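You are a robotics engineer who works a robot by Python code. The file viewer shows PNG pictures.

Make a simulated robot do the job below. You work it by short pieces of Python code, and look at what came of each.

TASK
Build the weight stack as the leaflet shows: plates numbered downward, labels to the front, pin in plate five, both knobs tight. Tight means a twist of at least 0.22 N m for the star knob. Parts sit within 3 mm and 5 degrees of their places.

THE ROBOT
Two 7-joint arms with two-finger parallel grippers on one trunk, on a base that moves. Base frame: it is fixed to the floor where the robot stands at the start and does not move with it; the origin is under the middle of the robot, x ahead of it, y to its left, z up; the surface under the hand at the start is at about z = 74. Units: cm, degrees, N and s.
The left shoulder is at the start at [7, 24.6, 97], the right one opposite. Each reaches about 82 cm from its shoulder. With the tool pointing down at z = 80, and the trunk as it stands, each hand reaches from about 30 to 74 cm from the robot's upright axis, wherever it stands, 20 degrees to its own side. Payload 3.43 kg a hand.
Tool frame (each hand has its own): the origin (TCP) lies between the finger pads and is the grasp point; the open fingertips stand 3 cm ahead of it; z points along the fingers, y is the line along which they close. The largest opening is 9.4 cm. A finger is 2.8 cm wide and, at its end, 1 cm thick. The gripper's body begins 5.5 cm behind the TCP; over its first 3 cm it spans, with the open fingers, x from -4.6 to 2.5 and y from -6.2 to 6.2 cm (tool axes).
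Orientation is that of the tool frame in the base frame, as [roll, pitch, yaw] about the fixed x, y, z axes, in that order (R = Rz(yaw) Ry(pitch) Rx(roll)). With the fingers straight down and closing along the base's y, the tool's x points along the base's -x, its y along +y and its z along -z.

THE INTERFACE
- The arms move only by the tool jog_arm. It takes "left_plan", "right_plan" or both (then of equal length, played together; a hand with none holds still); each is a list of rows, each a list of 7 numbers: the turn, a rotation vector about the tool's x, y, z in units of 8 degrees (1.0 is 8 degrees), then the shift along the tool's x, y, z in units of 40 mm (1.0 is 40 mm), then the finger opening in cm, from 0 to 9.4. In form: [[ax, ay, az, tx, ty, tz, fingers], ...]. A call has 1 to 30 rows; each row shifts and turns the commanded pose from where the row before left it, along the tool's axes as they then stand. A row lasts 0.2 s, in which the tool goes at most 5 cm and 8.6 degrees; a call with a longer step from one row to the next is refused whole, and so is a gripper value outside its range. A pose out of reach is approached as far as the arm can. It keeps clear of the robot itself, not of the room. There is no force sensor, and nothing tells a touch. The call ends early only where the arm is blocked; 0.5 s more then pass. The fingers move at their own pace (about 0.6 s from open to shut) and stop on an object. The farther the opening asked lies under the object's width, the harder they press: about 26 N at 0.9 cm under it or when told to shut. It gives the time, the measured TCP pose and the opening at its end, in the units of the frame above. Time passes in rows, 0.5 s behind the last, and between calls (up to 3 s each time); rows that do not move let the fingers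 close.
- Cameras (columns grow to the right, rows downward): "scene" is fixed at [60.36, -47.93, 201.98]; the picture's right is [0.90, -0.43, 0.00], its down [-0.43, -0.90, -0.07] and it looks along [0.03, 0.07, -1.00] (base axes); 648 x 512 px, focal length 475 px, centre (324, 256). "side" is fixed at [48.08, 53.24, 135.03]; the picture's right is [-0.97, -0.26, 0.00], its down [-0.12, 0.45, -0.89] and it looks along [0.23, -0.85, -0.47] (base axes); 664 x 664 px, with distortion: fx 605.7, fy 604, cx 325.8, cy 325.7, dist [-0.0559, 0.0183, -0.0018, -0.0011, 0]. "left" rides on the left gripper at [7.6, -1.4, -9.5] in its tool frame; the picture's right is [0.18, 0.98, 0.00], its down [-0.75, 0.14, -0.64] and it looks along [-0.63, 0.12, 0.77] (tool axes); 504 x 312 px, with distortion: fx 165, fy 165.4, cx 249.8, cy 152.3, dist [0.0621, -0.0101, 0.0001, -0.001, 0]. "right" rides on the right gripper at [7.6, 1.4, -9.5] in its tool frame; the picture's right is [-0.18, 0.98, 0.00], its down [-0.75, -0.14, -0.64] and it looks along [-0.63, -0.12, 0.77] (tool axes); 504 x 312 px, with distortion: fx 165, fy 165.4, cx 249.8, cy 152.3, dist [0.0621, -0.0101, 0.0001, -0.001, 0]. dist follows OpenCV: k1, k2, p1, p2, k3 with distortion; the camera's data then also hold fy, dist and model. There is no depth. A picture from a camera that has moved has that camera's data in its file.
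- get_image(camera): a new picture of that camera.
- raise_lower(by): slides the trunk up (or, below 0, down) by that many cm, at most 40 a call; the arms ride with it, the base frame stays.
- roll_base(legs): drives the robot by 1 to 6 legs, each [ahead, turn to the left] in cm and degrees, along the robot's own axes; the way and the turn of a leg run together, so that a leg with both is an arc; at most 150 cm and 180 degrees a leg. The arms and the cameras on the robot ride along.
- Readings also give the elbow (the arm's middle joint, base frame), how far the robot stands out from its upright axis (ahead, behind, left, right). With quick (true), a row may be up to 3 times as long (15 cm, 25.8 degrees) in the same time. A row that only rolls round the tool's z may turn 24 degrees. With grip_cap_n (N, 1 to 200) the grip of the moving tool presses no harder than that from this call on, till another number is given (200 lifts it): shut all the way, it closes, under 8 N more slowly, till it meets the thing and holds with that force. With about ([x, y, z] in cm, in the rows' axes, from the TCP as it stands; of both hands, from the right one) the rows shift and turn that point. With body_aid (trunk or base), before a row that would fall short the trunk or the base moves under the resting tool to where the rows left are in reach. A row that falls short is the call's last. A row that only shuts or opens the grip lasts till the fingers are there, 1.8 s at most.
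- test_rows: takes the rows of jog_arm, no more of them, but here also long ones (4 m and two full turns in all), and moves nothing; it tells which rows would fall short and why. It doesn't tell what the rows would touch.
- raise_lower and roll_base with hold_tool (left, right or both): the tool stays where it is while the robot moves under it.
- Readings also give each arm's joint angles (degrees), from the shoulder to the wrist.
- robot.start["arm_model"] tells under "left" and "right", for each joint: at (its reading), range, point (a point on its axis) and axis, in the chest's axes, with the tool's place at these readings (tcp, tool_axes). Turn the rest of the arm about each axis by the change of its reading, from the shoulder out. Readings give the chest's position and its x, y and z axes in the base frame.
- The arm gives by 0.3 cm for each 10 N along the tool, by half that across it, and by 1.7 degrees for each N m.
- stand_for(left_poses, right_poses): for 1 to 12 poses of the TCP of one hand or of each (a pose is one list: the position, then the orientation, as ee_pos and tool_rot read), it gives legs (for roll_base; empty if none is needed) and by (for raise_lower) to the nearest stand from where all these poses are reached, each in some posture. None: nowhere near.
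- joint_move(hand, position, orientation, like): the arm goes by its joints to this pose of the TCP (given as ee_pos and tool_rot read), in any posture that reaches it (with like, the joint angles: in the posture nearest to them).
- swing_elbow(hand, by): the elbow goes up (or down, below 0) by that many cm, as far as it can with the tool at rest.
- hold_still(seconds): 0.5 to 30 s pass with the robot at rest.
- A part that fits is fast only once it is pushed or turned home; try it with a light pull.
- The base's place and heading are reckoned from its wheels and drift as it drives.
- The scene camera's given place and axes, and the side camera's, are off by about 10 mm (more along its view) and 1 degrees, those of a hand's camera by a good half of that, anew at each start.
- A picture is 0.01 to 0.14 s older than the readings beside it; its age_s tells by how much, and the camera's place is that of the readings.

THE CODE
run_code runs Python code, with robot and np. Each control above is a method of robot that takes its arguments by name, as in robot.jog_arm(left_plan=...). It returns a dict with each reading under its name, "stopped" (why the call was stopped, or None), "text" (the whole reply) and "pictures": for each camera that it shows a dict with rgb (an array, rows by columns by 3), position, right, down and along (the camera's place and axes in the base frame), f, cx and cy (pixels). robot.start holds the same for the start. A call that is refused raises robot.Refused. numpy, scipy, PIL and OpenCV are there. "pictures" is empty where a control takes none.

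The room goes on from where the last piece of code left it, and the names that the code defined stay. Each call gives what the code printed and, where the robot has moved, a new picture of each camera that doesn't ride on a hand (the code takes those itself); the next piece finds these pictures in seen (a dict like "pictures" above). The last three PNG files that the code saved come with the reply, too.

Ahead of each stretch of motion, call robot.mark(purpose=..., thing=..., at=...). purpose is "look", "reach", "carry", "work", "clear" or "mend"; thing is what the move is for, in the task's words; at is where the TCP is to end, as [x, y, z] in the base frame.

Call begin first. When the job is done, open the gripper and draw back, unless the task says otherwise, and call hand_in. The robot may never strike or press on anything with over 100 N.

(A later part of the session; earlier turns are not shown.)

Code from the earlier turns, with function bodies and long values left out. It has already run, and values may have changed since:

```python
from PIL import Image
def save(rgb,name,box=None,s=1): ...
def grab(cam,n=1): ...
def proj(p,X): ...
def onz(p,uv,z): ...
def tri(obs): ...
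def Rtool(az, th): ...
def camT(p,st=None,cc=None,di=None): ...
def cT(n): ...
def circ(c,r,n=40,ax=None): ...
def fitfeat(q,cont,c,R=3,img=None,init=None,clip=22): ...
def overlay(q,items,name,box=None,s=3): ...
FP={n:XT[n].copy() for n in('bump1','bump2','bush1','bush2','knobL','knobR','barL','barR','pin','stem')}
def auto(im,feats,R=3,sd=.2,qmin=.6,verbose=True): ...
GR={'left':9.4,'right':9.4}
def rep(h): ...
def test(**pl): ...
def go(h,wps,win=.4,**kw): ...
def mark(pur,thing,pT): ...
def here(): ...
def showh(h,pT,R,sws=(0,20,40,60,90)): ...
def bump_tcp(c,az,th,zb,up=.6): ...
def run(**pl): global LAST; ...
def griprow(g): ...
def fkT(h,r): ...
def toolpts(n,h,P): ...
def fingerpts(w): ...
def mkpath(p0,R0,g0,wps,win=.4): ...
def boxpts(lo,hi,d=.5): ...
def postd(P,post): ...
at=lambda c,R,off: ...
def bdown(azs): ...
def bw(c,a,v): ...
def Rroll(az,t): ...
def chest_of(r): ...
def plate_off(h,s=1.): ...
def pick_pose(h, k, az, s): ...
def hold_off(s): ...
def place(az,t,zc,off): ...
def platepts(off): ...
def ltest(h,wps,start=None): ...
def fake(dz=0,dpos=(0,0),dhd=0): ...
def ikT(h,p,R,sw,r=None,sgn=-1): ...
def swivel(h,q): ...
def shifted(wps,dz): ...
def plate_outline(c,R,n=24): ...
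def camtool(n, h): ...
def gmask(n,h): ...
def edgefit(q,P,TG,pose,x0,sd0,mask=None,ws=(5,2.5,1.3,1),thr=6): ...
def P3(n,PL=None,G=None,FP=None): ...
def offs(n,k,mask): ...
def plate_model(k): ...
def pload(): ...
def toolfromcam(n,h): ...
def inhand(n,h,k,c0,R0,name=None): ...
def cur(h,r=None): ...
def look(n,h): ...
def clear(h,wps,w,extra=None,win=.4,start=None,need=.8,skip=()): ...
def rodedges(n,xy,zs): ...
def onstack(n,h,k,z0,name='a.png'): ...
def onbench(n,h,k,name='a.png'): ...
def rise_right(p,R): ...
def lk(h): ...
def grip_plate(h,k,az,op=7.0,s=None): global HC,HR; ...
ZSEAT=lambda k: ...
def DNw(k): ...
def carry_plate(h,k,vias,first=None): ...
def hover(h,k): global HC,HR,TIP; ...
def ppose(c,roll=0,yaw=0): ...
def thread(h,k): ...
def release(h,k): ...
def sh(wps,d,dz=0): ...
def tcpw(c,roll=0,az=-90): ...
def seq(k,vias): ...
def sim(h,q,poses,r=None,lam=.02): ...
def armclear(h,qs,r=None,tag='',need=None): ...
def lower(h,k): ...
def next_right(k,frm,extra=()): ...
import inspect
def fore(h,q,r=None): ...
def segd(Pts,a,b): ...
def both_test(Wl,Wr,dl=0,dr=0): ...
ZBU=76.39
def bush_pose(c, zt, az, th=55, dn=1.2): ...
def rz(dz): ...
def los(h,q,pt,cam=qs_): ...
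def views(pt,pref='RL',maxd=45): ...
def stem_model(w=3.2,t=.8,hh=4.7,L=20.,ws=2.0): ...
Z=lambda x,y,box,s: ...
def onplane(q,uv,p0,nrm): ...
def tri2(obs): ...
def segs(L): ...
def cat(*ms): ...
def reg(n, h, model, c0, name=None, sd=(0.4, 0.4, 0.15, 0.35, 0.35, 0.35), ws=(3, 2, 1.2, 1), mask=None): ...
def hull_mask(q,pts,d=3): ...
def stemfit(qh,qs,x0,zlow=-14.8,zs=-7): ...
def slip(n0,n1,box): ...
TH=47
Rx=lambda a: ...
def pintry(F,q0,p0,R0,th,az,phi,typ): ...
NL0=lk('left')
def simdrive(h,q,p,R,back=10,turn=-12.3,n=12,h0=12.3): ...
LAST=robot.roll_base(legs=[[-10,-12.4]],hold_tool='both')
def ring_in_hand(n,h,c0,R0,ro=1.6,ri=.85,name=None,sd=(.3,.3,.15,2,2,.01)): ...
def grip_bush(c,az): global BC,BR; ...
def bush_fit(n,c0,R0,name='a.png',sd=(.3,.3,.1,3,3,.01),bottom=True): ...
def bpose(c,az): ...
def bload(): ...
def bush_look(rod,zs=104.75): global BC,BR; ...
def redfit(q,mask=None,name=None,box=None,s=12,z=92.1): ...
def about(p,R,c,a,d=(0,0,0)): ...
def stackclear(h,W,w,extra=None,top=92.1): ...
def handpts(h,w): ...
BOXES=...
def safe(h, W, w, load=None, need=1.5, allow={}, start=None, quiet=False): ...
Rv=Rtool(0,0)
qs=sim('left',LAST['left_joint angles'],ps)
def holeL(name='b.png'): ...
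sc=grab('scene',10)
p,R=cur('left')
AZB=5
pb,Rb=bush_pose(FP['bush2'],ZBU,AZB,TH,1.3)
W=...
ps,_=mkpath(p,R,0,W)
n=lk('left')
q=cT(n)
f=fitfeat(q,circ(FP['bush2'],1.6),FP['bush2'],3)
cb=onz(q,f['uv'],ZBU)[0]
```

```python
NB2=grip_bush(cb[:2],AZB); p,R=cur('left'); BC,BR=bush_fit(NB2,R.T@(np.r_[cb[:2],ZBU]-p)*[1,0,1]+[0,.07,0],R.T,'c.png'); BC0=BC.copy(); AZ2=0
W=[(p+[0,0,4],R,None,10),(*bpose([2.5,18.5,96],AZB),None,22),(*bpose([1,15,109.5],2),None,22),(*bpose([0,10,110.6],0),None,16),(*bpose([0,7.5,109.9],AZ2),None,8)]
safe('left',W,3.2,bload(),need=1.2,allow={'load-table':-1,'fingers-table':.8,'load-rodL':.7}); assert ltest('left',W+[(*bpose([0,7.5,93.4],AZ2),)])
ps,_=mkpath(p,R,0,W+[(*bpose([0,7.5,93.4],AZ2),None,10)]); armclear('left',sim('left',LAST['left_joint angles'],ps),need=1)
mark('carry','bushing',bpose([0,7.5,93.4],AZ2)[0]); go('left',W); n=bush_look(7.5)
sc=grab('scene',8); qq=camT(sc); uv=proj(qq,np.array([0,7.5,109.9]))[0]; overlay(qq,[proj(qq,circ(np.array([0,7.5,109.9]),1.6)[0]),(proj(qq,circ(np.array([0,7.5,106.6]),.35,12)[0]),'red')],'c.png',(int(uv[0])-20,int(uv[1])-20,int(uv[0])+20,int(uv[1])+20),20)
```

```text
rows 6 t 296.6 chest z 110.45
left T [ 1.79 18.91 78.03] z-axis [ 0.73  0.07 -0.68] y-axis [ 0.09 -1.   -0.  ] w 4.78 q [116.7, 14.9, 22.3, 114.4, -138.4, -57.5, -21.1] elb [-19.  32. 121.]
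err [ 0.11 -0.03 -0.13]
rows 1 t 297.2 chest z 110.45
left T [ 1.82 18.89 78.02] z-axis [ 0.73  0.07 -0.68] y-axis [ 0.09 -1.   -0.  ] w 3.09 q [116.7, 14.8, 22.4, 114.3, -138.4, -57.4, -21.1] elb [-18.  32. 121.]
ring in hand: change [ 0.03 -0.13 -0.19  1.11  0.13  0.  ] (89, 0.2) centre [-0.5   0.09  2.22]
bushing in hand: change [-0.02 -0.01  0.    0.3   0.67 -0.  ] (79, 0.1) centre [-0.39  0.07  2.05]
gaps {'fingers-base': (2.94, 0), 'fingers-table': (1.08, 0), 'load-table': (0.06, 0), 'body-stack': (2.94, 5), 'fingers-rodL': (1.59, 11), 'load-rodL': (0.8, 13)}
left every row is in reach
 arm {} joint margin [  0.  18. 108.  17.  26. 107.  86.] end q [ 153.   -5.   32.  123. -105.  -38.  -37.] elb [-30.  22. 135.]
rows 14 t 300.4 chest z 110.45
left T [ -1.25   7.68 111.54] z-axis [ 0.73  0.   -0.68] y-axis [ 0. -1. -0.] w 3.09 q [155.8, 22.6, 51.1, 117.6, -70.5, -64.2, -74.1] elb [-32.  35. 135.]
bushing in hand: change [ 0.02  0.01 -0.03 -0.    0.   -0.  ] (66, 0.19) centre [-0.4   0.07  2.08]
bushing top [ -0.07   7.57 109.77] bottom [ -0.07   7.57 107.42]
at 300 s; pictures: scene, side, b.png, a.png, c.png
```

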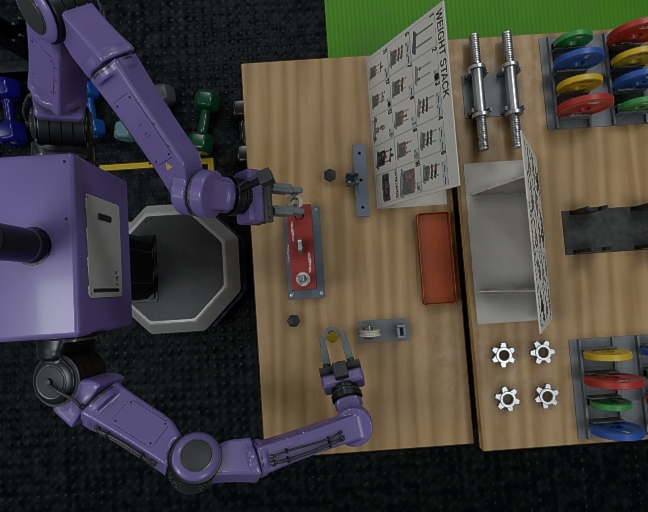

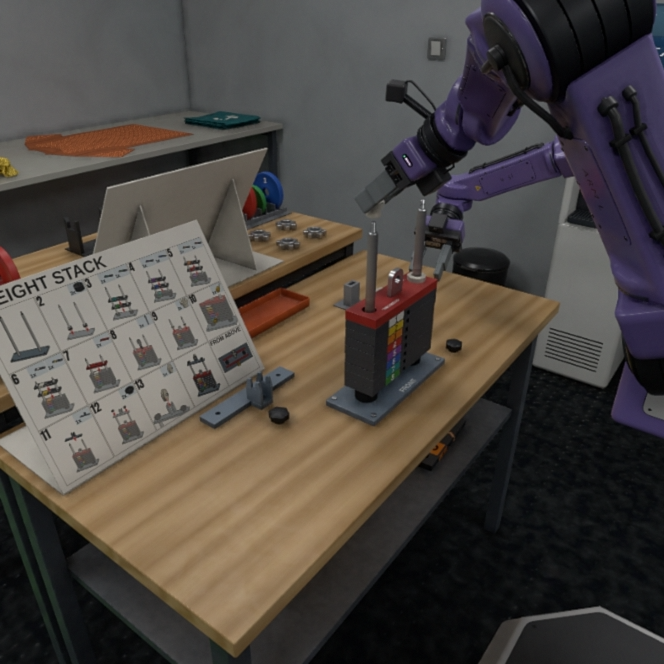

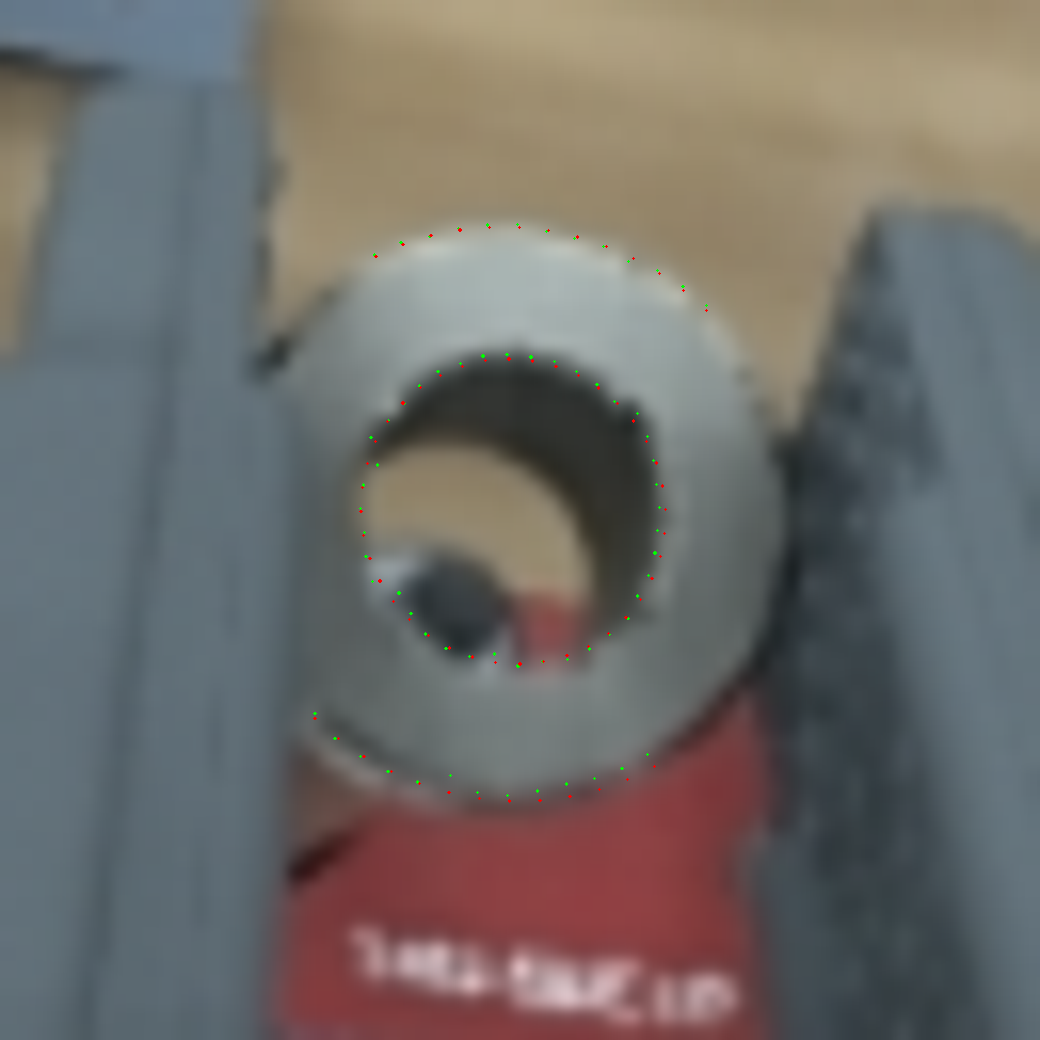

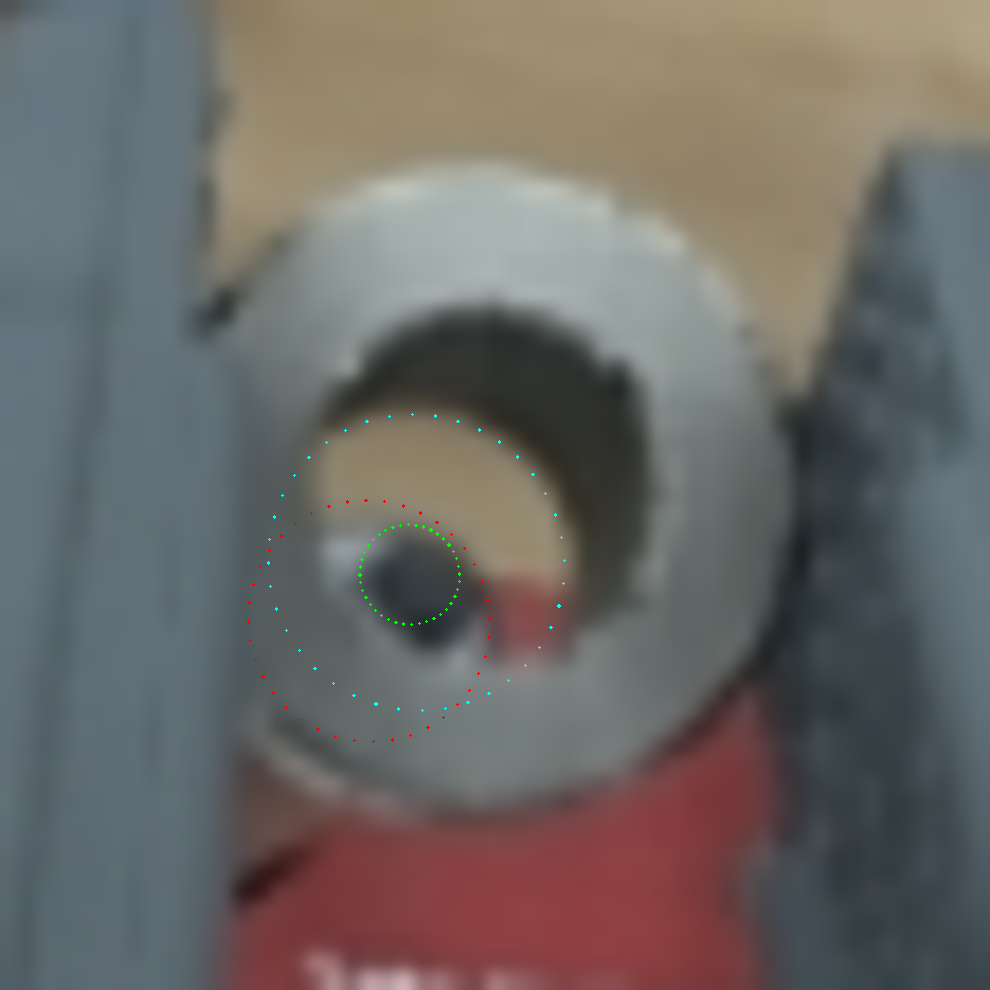

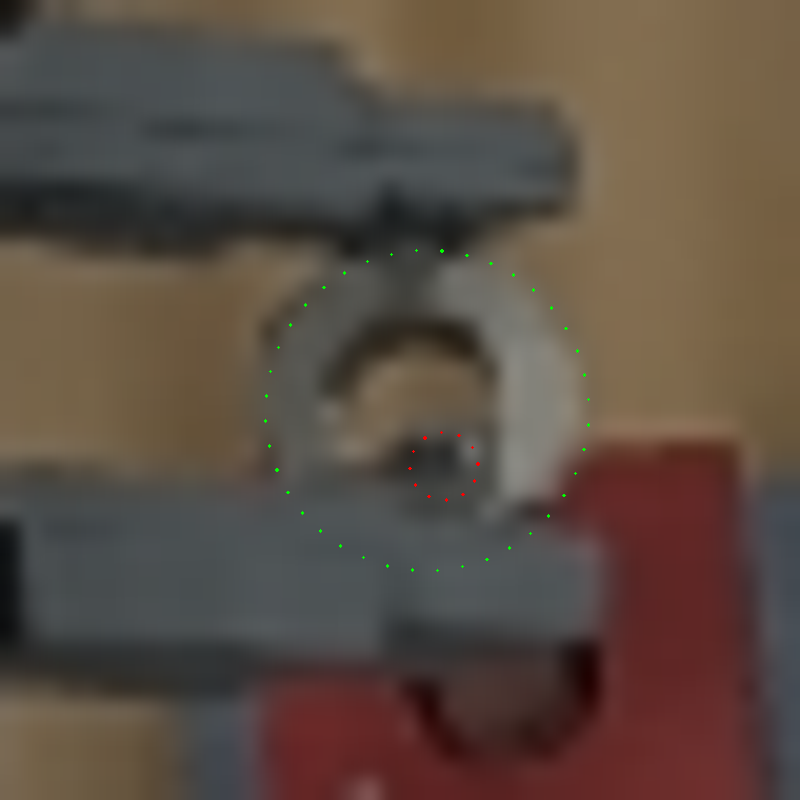

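```python
BC0=BC.copy(); X0=[-.09,7.47]; t=bpose(X0+[105.3],AZ2); go('left',[(*bpose(X0+[109.2],AZ2),None,2),(*bpose(X0+[107.6],AZ2),None,4),(*t,None,2.5)]); e=cur('left')[0]-t[0]; print('err',e); n=bush_look(7.5); BC=BC0.copy()
```

```text
rows 11 t 302.8 chest z 110.45
left T [ -1.2    7.5  107.25] z-axis [ 0.73  0.   -0.68] y-axis [ 0. -1. -0.] w 3.09 q [152.5, 20.3, 48.7, 120.5, -78.8, -61.2, -66.8] elb [-30.  34. 134.]
err [ 0.14 -0.03  0.24]
bushing in hand: change [-0.   -0.01 -0.02  0.02  0.01  0.  ] (62, 0.17) centre [-0.41  0.07  2.1 ]
bushing top [ -0.04   7.25 105.43] bottom [ -0.03   7.25 103.08]
at 303 s; pictures: scene, side, b.png, a.png
```

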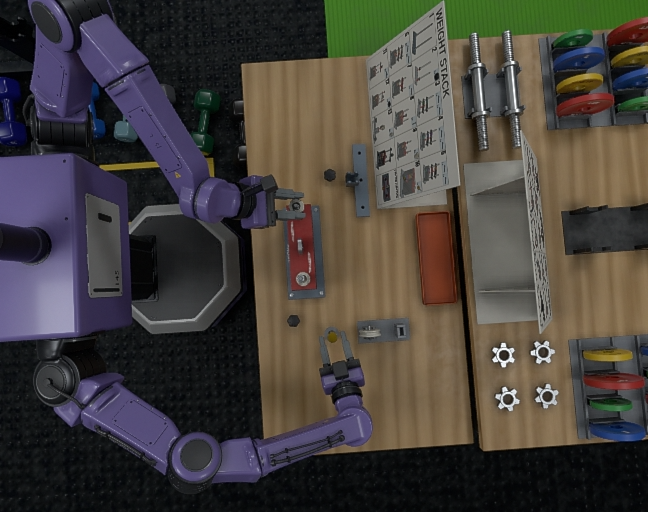

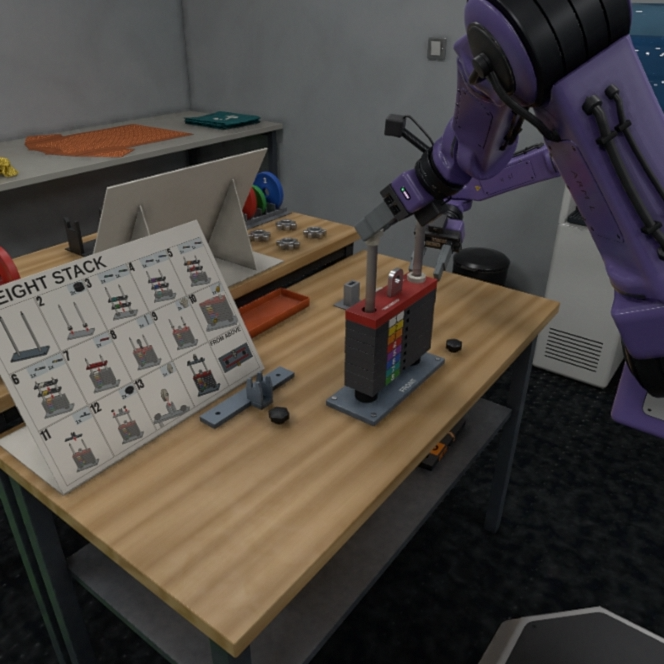

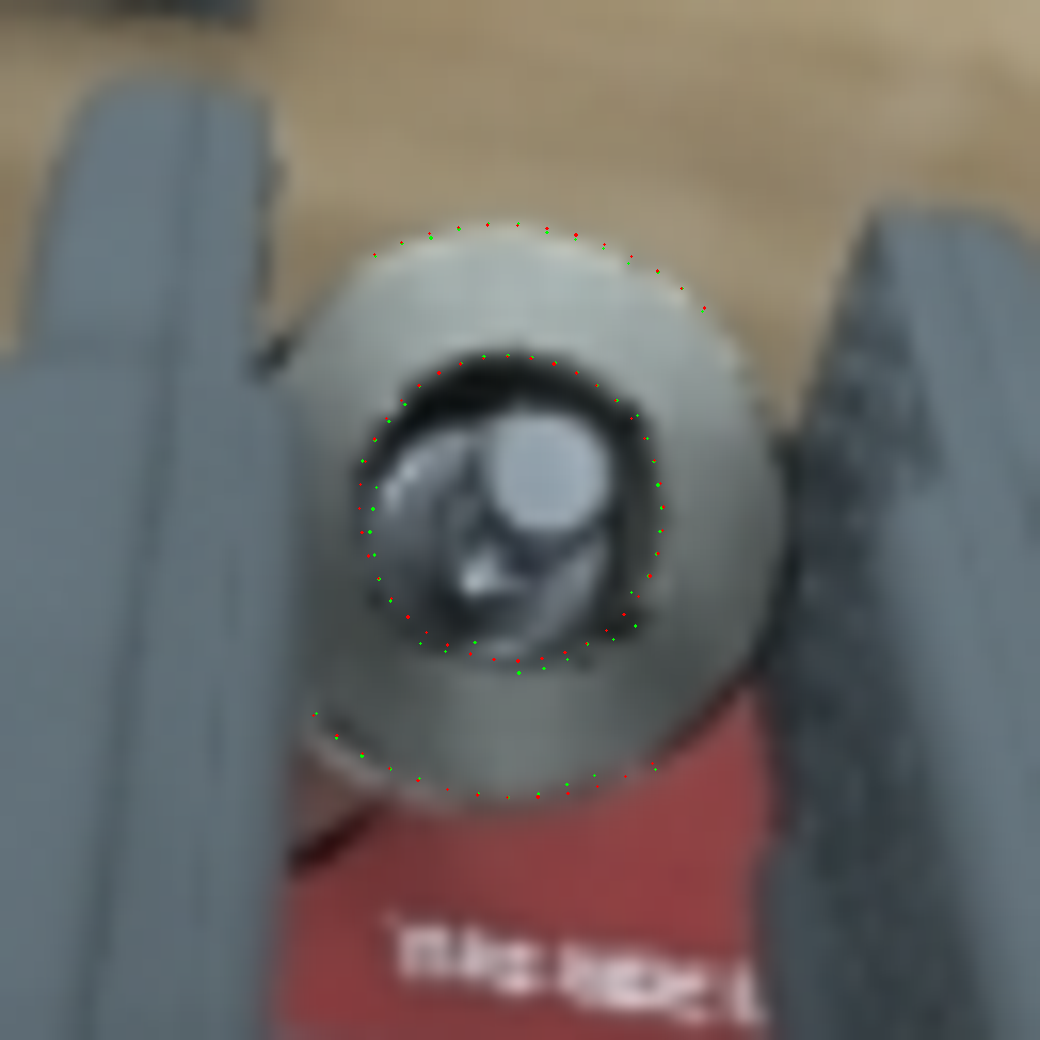

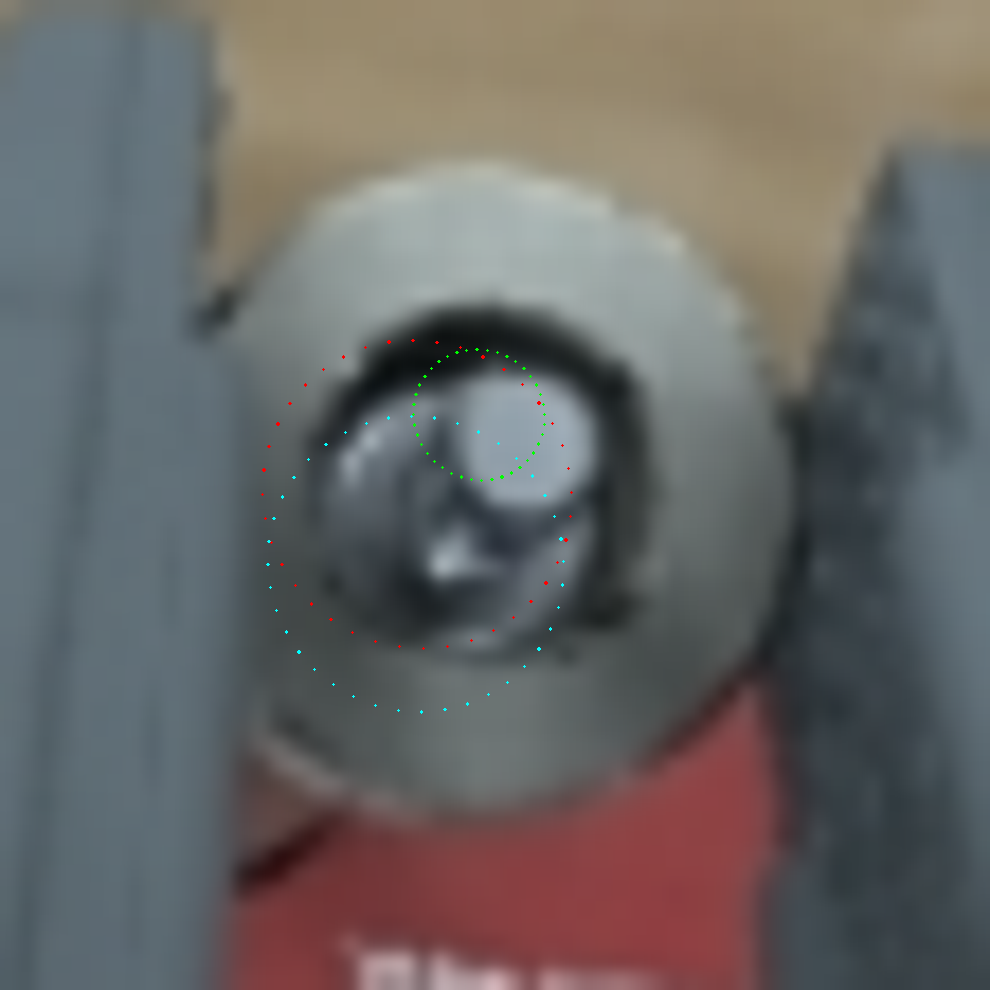

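```python
p,R=cur('left'); c=p+R@BC; dz=93.62-105.4
W=[(p+[0,0,dz+1.4],R,None,10),(*about(p,R,c,-6,(0,0,dz+.5)),None,2.2,22),(*about(p,R,c,2,(0,0,dz)),None,2.2,22)]
safe('left',W,3.2,need=1.2,allow={'fingers-rodL':.4,'fingers-stack':-1}); go('left',W); e=cur('left')[0]-W[-1][0]; n=lk('left'); p2,R2=cur('left'); print('err',e,'top now',p2+R2@BC)
sd=grab('side',8); qq=camT(sd); c=np.array([0,7.5,93.0]); uv=proj(qq,c)[0]; overlay(qq,[proj(qq,circ(c,1.6)[0]),(proj(qq,circ(c-[0,0,.9],1.6)[0]),'red')],'b.png',(int(uv[0])-30,int(uv[1])-30,int(uv[0])+30,int(uv[1])+30),16)
```

```text
gaps {'fingers-rodL': (0.67, 0), 'body-rodL': (2.72, 9), 'fingers-head': (1.76, 13), 'fingers-stack': (0.13, 11), 'camera-rodL': (1.83, 11)}
rows 12 t 305.6 chest z 110.48
left T [-1.33  7.48 95.31] z-axis [ 0.73  0.03 -0.68] y-axis [ 0.04 -1.   -0.  ] w 3.09 q [139.8, 11.6, 42.4, 122.8, -100.4, -60.6, -42.6] elb [-25.  30. 131.]
err [-0.06  0.14 -0.09] top now [-0.15  7.52 93.63]
at 306 s; pictures: scene, side, b.png
```

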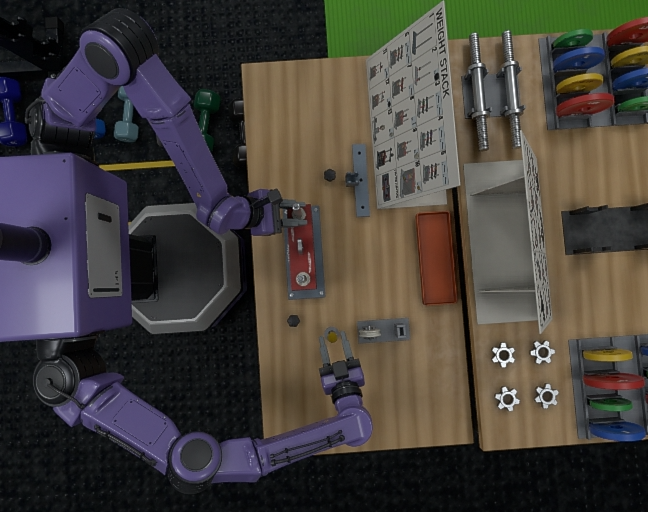

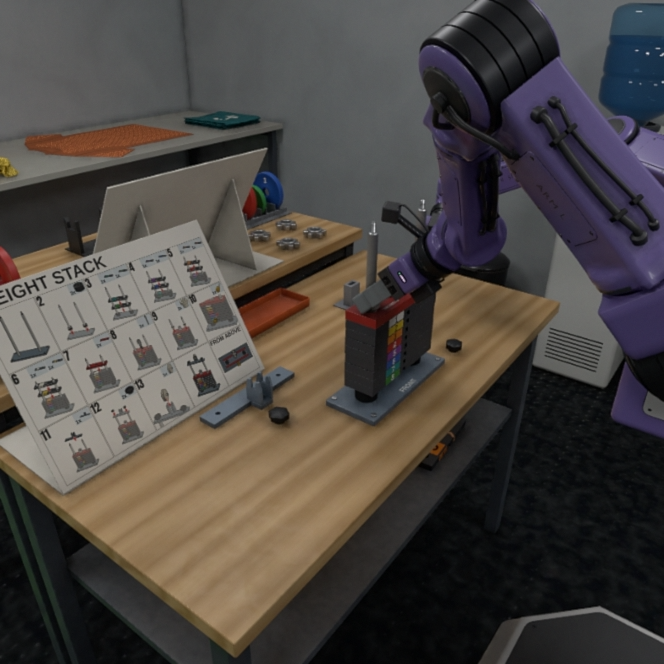

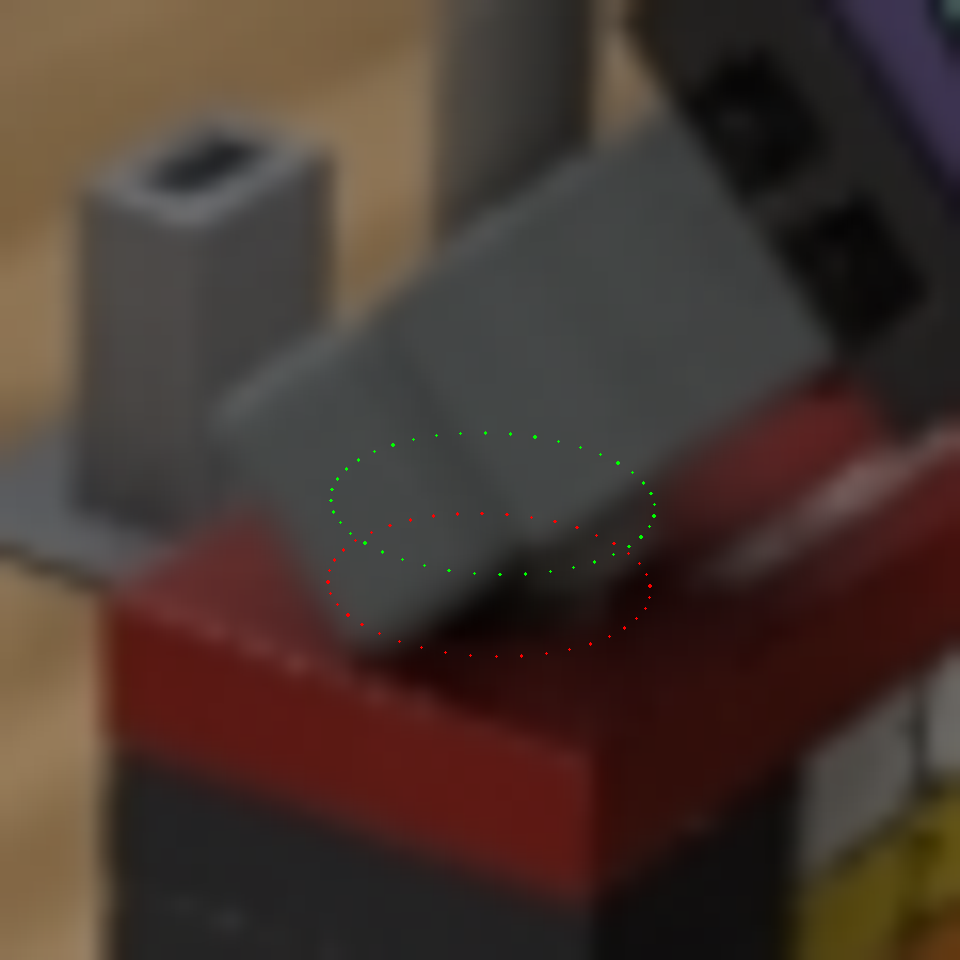

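```python
mark('clear','bushing',cur('left')[0]); run(left=griprow(4.8)); n=lk('left'); q=cT(n); c=np.array([-.1,7.5,93.0]); NLB=n
overlay(q,[proj(q,circ(c,1.6)[0]),(proj(q,circ(c+[0,0,.6],1.6)[0]),'red')],'c.png',(215,100,300,185),8); BOXES['bushL']=([-1.6,5.9,92],[1.6,9.1,93.1])
ims=[]; BX={}
for nm in('L89',NL0,'L92','D0'):
    q=cT(nm); uv=proj(q,np.array([14,18.7,77.]))[0]; b=(int(uv[0])-30,int(uv[1])-30,int(uv[0])+30,int(uv[1])+30); BX[nm]=b; save(q['rgb'],'t.png',b,12); ims.append(np.array(Image.open('t.png')))
Image.fromarray(np.vstack([np.hstack(ims[:2]),np.hstack(ims[2:])])).save('a.png'); print(BX); import os; os.remove('t.png'); print(views([14,18.7,78],maxd=30))
```

```text
rows 1 t 306.1 chest z 110.48
left T [-1.31  7.43 95.3 ] z-axis [ 0.73  0.03 -0.68] y-axis [ 0.04 -1.   -0.  ] w 4.79 q [139.8, 11.6, 42.4, 122.8, -100.4, -60.7, -42.5] elb [-25.  29. 131.]
{'L89': (225, 30, 285, 90), 'L73': (330, 24, 390, 84), 'L92': (244, 19, 304, 79), 'D0': (230, 359, 290, 419)}
[('L8', 26.9, array([83.,  6.]), array([-7., 26., 93.])), ('L78', 24.4, array([328.,  32.]), array([-3., 26., 94.])), ('L79', 22.7, array([347.,   2.]), array([-4., 26., 91.])), ('L92', 21.4, array([277.,  42.]), array([-0., 21., 94.])), ('L93', 19.2, array([290.,  13.]), array([-0., 21., 91.]))]
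at 306 s; pictures: scene, side, c.png, a.png
```

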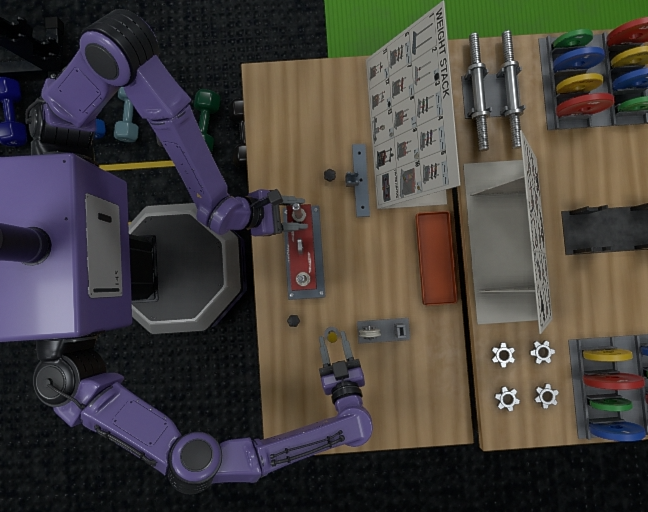

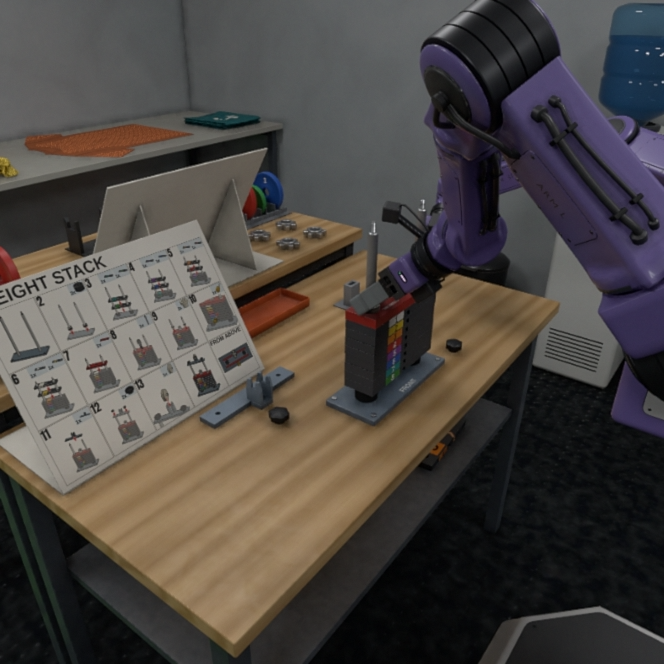

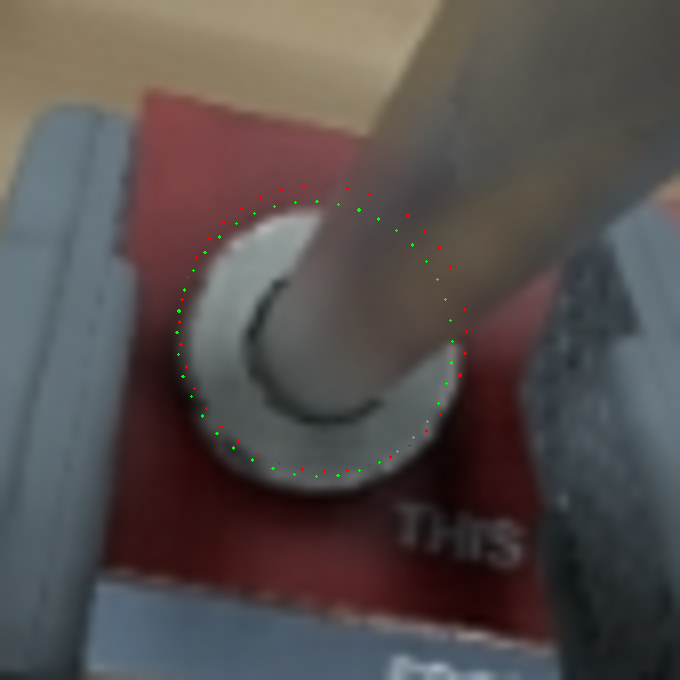

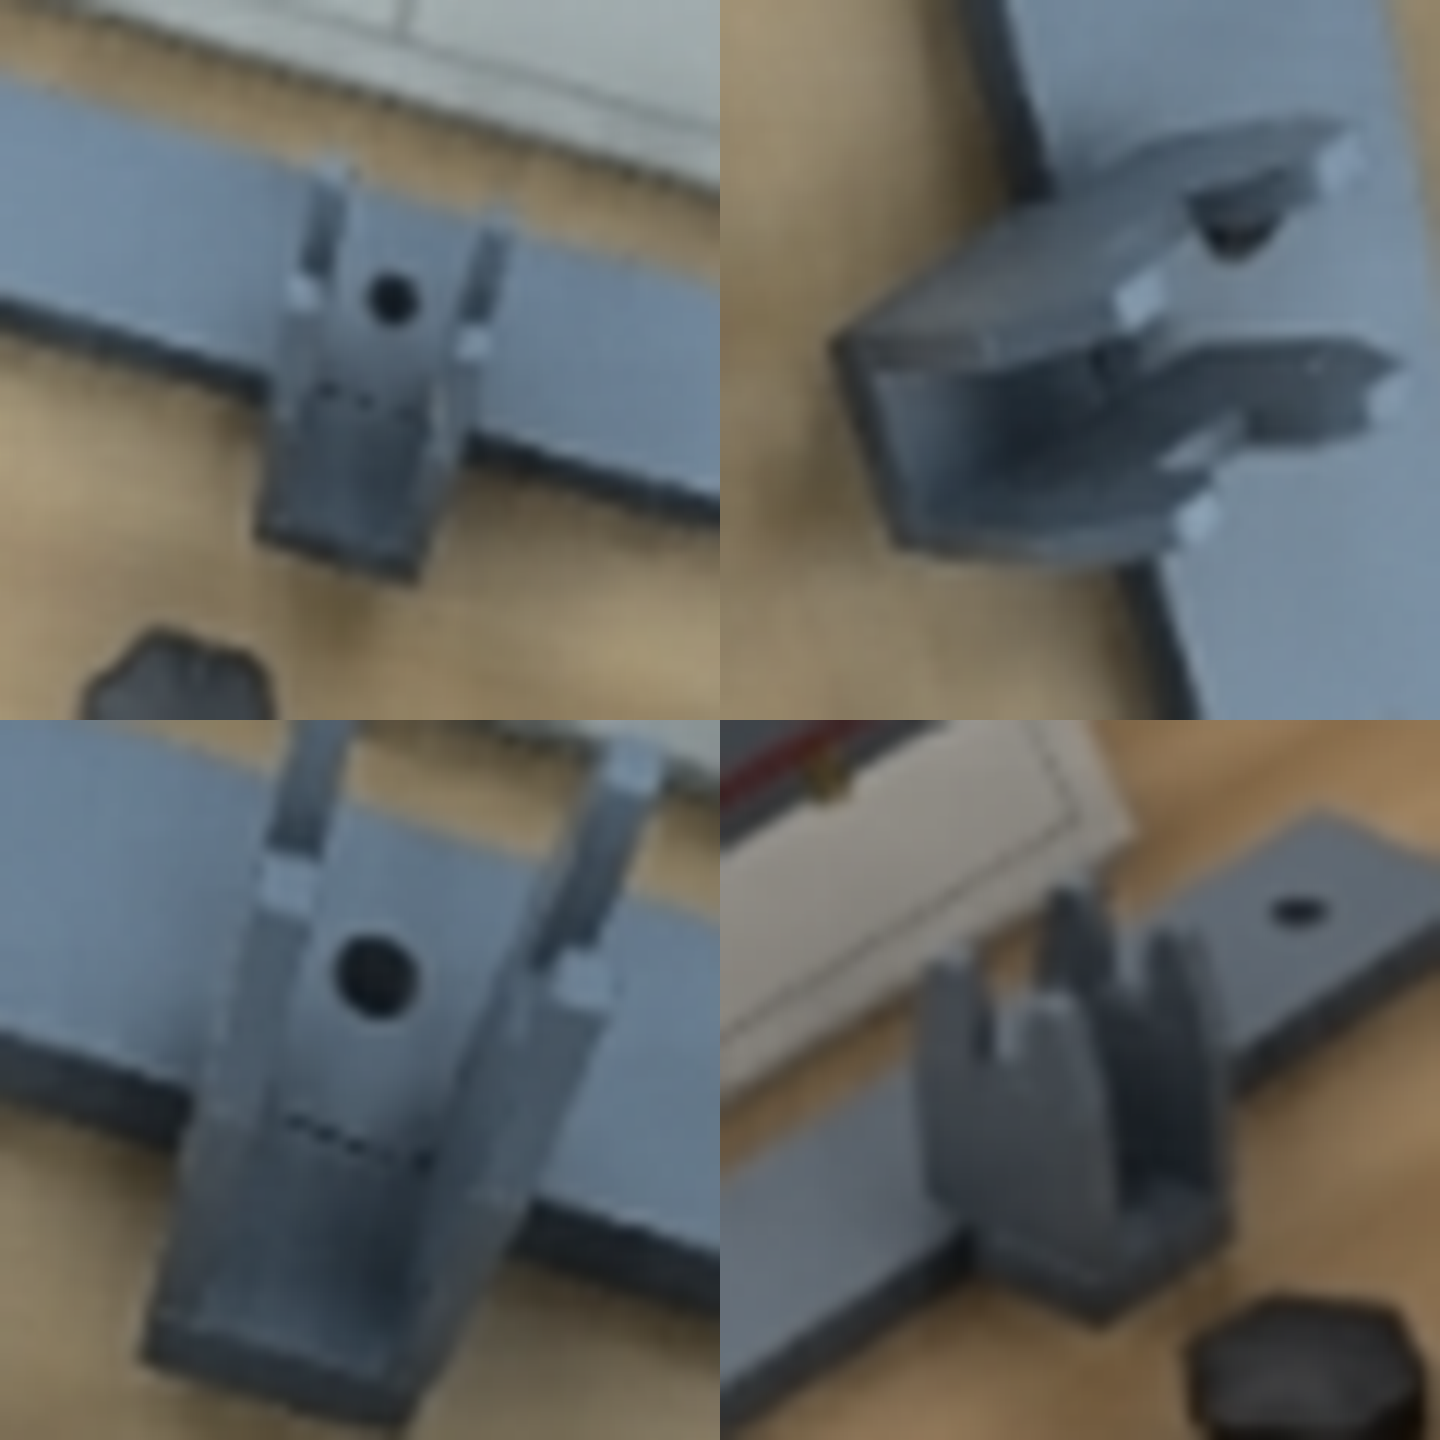

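```python
org={'L89':(0,0),NL0:(720,0),'L92':(0,720),'D0':(720,720)}
def T3(d): 
    X,r=tri([(cT(k),Z(v[0]-org[k][0],v[1]-org[k][1],BX[k],12)) for k,v in d.items()]); return X,np.abs(r).max().round(2)
FK=dict(BL={'L89':(335,170),NL0:(1340,160),'D0':(952,957)},FL={'L89':(302,292),NL0:(1140,300),'L92':(288,882),'D0':(1050,1000)},BR={'L89':(497,213),NL0:(1385,402),'L92':(635,765),'D0':(1070,880)},FR={'L89':(475,345),NL0:(1197,520),'L92':(582,978),'D0':(1178,925)},
 baseL={'L89':(252,540),NL0:(830,345),'L92':(138,1357),'D0':(1102,1330)},baseR={'L89':(415,585),NL0:(893,548),'D0':(1232,1250)},hole={'L89':(393,299),'L92':(376,977)})
for k,d in FK.items(): print(k,T3(d))
q=cT('D0'); print('slot bottom',onplane(q,Z(1007-720,1058-720,BX['D0'],12),[0,20.1,0],np.array([0,1.,0])), FP['barL'],FP['barR'])
q=cT('L89'); print([onz(q,np.array(xy,float)/3-.5,75.0)[0] for xy in((630,98),(917,178),(621,146),(908,226))])
```

```text
BL (array([15.37, 19.89, 79.23]), np.float64(0.6))
FL (array([13.37, 19.98, 79.39]), np.float64(0.66))
BR (array([15.3 , 17.45, 79.35]), np.float64(0.56))
FR (array([13.33, 17.45, 79.36]), np.float64(1.01))
baseL (array([12.67, 20.15, 74.22]), np.float64(0.64))
baseR (array([12.76, 17.25, 73.91]), np.float64(0.14))
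hole (array([16.31, 18.71, 75.66]), np.float64(0.4))
slot bottom [14.24 20.1  78.15] [16.97 26.15 75.03] [16.81 11.15 75.03]
[array([18.41, 28.58, 75.  ]), array([18.54,  8.83, 75.  ]), array([15.13, 28.45, 75.  ]), array([15.06,  8.82, 75.  ])]
at 306 s; pictures: none, as the robot has not moved
```

```python
qs0,qd0=camT(sc),camT(sd)
LF=[tri([(qs0,np.array(a,float)),(qd0,np.array(b,float))]) for a,b in(((458,188),(195,222)),((378,208),(265,365)),((367,55),(62,492)))]; print([(x.round(1),np.abs(r).max().round(1)) for x,r in LF])
A_,B_,C_=[x for x,_ in LF]; nl=np.cross(A_-B_,C_-B_); nl/=np.linalg.norm(nl); nl*=-np.sign(nl[0]); print('leaflet normal',nl)
def leafd(X):
    e1=(C_-B_)/np.linalg.norm(C_-B_); e2=np.cross(nl,e1); e2*=np.sign(e2[2]); Y=X-B_; a,b,c=Y@e1,Y@e2,Y@nl
    return float(np.sqrt(np.maximum(np.maximum(-a,a-np.linalg.norm(C_-B_)),0)**2+np.maximum(b-np.linalg.norm(A_-B_),0)**2+np.maximum(c,0)**2).min())
src=inspect.getsource(safe).replace("ds['table']=float(X[:,2].min()-ZB)","ds['table']=float(X[:,2].min()-ZB); ds['leaflet']=leafd(X)"); exec(src); SAFE_SRC=src
BOXES['fork']=([12.6,17.2,74],[16.1,20.2,79.4]); BOXES['bar']=([15.1,8.7,74],[18.6,28.6,75.05])
p,R=cur('left'); Rc=Rtool(-.6,0); pc=np.array([14.75,18.68,78.6])
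W=[(p+[-.8,0,2],R,None,10),(np.array([-6.5,8,98.2]),R,None,16),(np.array([-4.5,20,98]),Rtool(6,32),None,20),(np.array([7,21.5,92]),Rtool(2,12),None,22),(pc+[0,0,8],Rc,4.6,18),(pc+[0,0,4.8],Rc,None,10)]
safe('left',W,4.8,need=1.5,allow={'fingers-stack':-1,'fingers-bushL':.2,'fingers-rodL':1.1,'fingers-head':.8,'fingers-fork':1.},quiet=True); safe('left',W[2:],4.8,start=W[1][:2],quiet=True); safe('left',[(pc,Rc,None,5)],4.6,start=W[-1][:2],quiet=True)
ps,_=mkpath(p,R,0,W+[(pc,Rc,None,5)]); qs=sim('left',LAST['left_joint angles'],ps); armclear('left',qs); print(los('left',qs[-6],np.array([-3,0,83.]))); ltest('left',W+[(pc,Rc)])
```

```text
[(array([35.9, 10.3, 99.8]), np.float64(1.9)), (array([20.9, 10.4, 75.2]), np.float64(1.1)), (array([20.8, 52.9, 75.3]), np.float64(3.5))]
leaflet normal [-0.85 -0.    0.52]
gaps {'fingers-stack': (0.12, 0), 'fingers-head': (1.04, 0), 'fingers-bushL': (0.69, 2), 'fingers-rodL': (0.39, 4), 'body-rodL': (2.88, 0), 'camera-rodL': (1.93, 0), 'fingers-fork': (1.32, 14)}
gaps {'fingers-rodL': (1.92, 2), 'fingers-fork': (1.32, 12), 'fingers-stack': (2.89, 3)}
gaps {'fingers-fork': (0.77, 8), 'fingers-bar': (0.55, 6), 'fingers-table': (1.6, 6)}
 arm {} joint margin [18. 30. 97. 10. 65. 79. 34.] end q [  89.    7.   50.   33.  -32.  -81. -138.] elb [-16.  27. 108.]
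(np.float64(9.2), np.float64(8.3), np.float64(9.2))
left every row is in reach
at 306 s; pictures: scene, side
```

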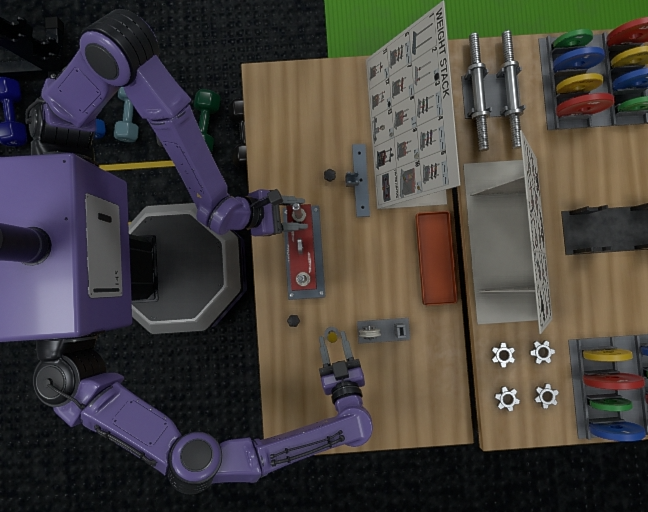

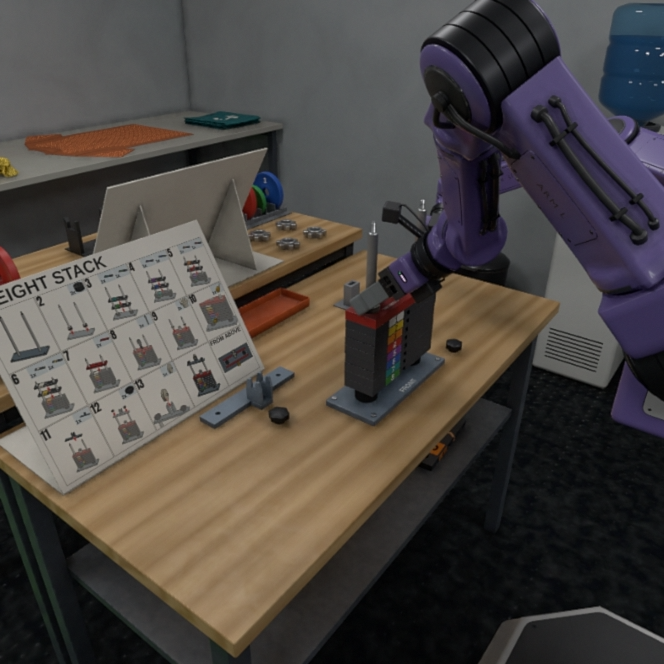

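```python
W=[(p+[-.8,0,2],R,None,10),(np.array([-8.5,7.5,98.5]),Rtool(2,44),None,15),(np.array([-7,18,98.5]),Rtool(10,34),None,19),(np.array([5,22,93]),Rtool(3,14),None,22),(pc+[0,0,8],Rc,4.6,18),(pc+[0,0,4.8],Rc,None,10)]
safe('left',W,4.8,need=1.5,allow={'fingers-stack':.1,'fingers-bushL':.5,'fingers-rodL':1.2,'fingers-head':.9,'fingers-fork':1.}); safe('left',W[2:],4.8,start=W[1][:2],need=2.5,allow={'fingers-fork':1.})
ps,_=mkpath(p,R,0,W); armclear('left',sim('left',LAST['left_joint angles'],ps),need=1.5); assert ltest('left',W)
mark('reach','crossbar',pc); go('left',W); n=lk('left'); NC0=n; ov=auto(n,['barL','barR']); q=cT(n)
overlay(q,ov+[(proj(q,np.array([T3(FK[k])[0] for k in('BL','FL','BR','FR')])),'red')],'a.png')
sd=grab('side',8); save(sd['rgb'],'b.png',(335,260,450,410),9)
```

```text
gaps {'fingers-stack': (0.12, 0), 'fingers-head': (1.04, 1), 'fingers-bushL': (0.72, 0), 'fingers-rodL': (1.52, 3), 'body-rodL': (2.88, 0), 'camera-rodL': (1.92, 0), 'fingers-fork': (1.32, 16)}
gaps {'fingers-fork': (1.32, 12)}
 arm {} joint margin [17. 33. 96.  8. 65. 78. 38.] end q [  96.   10.   51.   40.  -31.  -85. -134.] elb [-16.  29. 112.]
left every row is in reach
rows 17 t 309.9 chest z 110.46
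left T [14.71 18.67 83.3 ] z-axis [ 0.   -0.01 -1.  ] y-axis [-0.01 -1.    0.01] w 4.59 q [96.1, 9.9, 49.7, 40.3, -30.1, -84.0, -134.4] elb [-16.  29. 112.]
L98 barL[-0.2  1.4]r-0.2q1.0 barR[-0.1  1.2]r-0.1q1.0
at 310 s; pictures: scene, side, a.png, b.png
```

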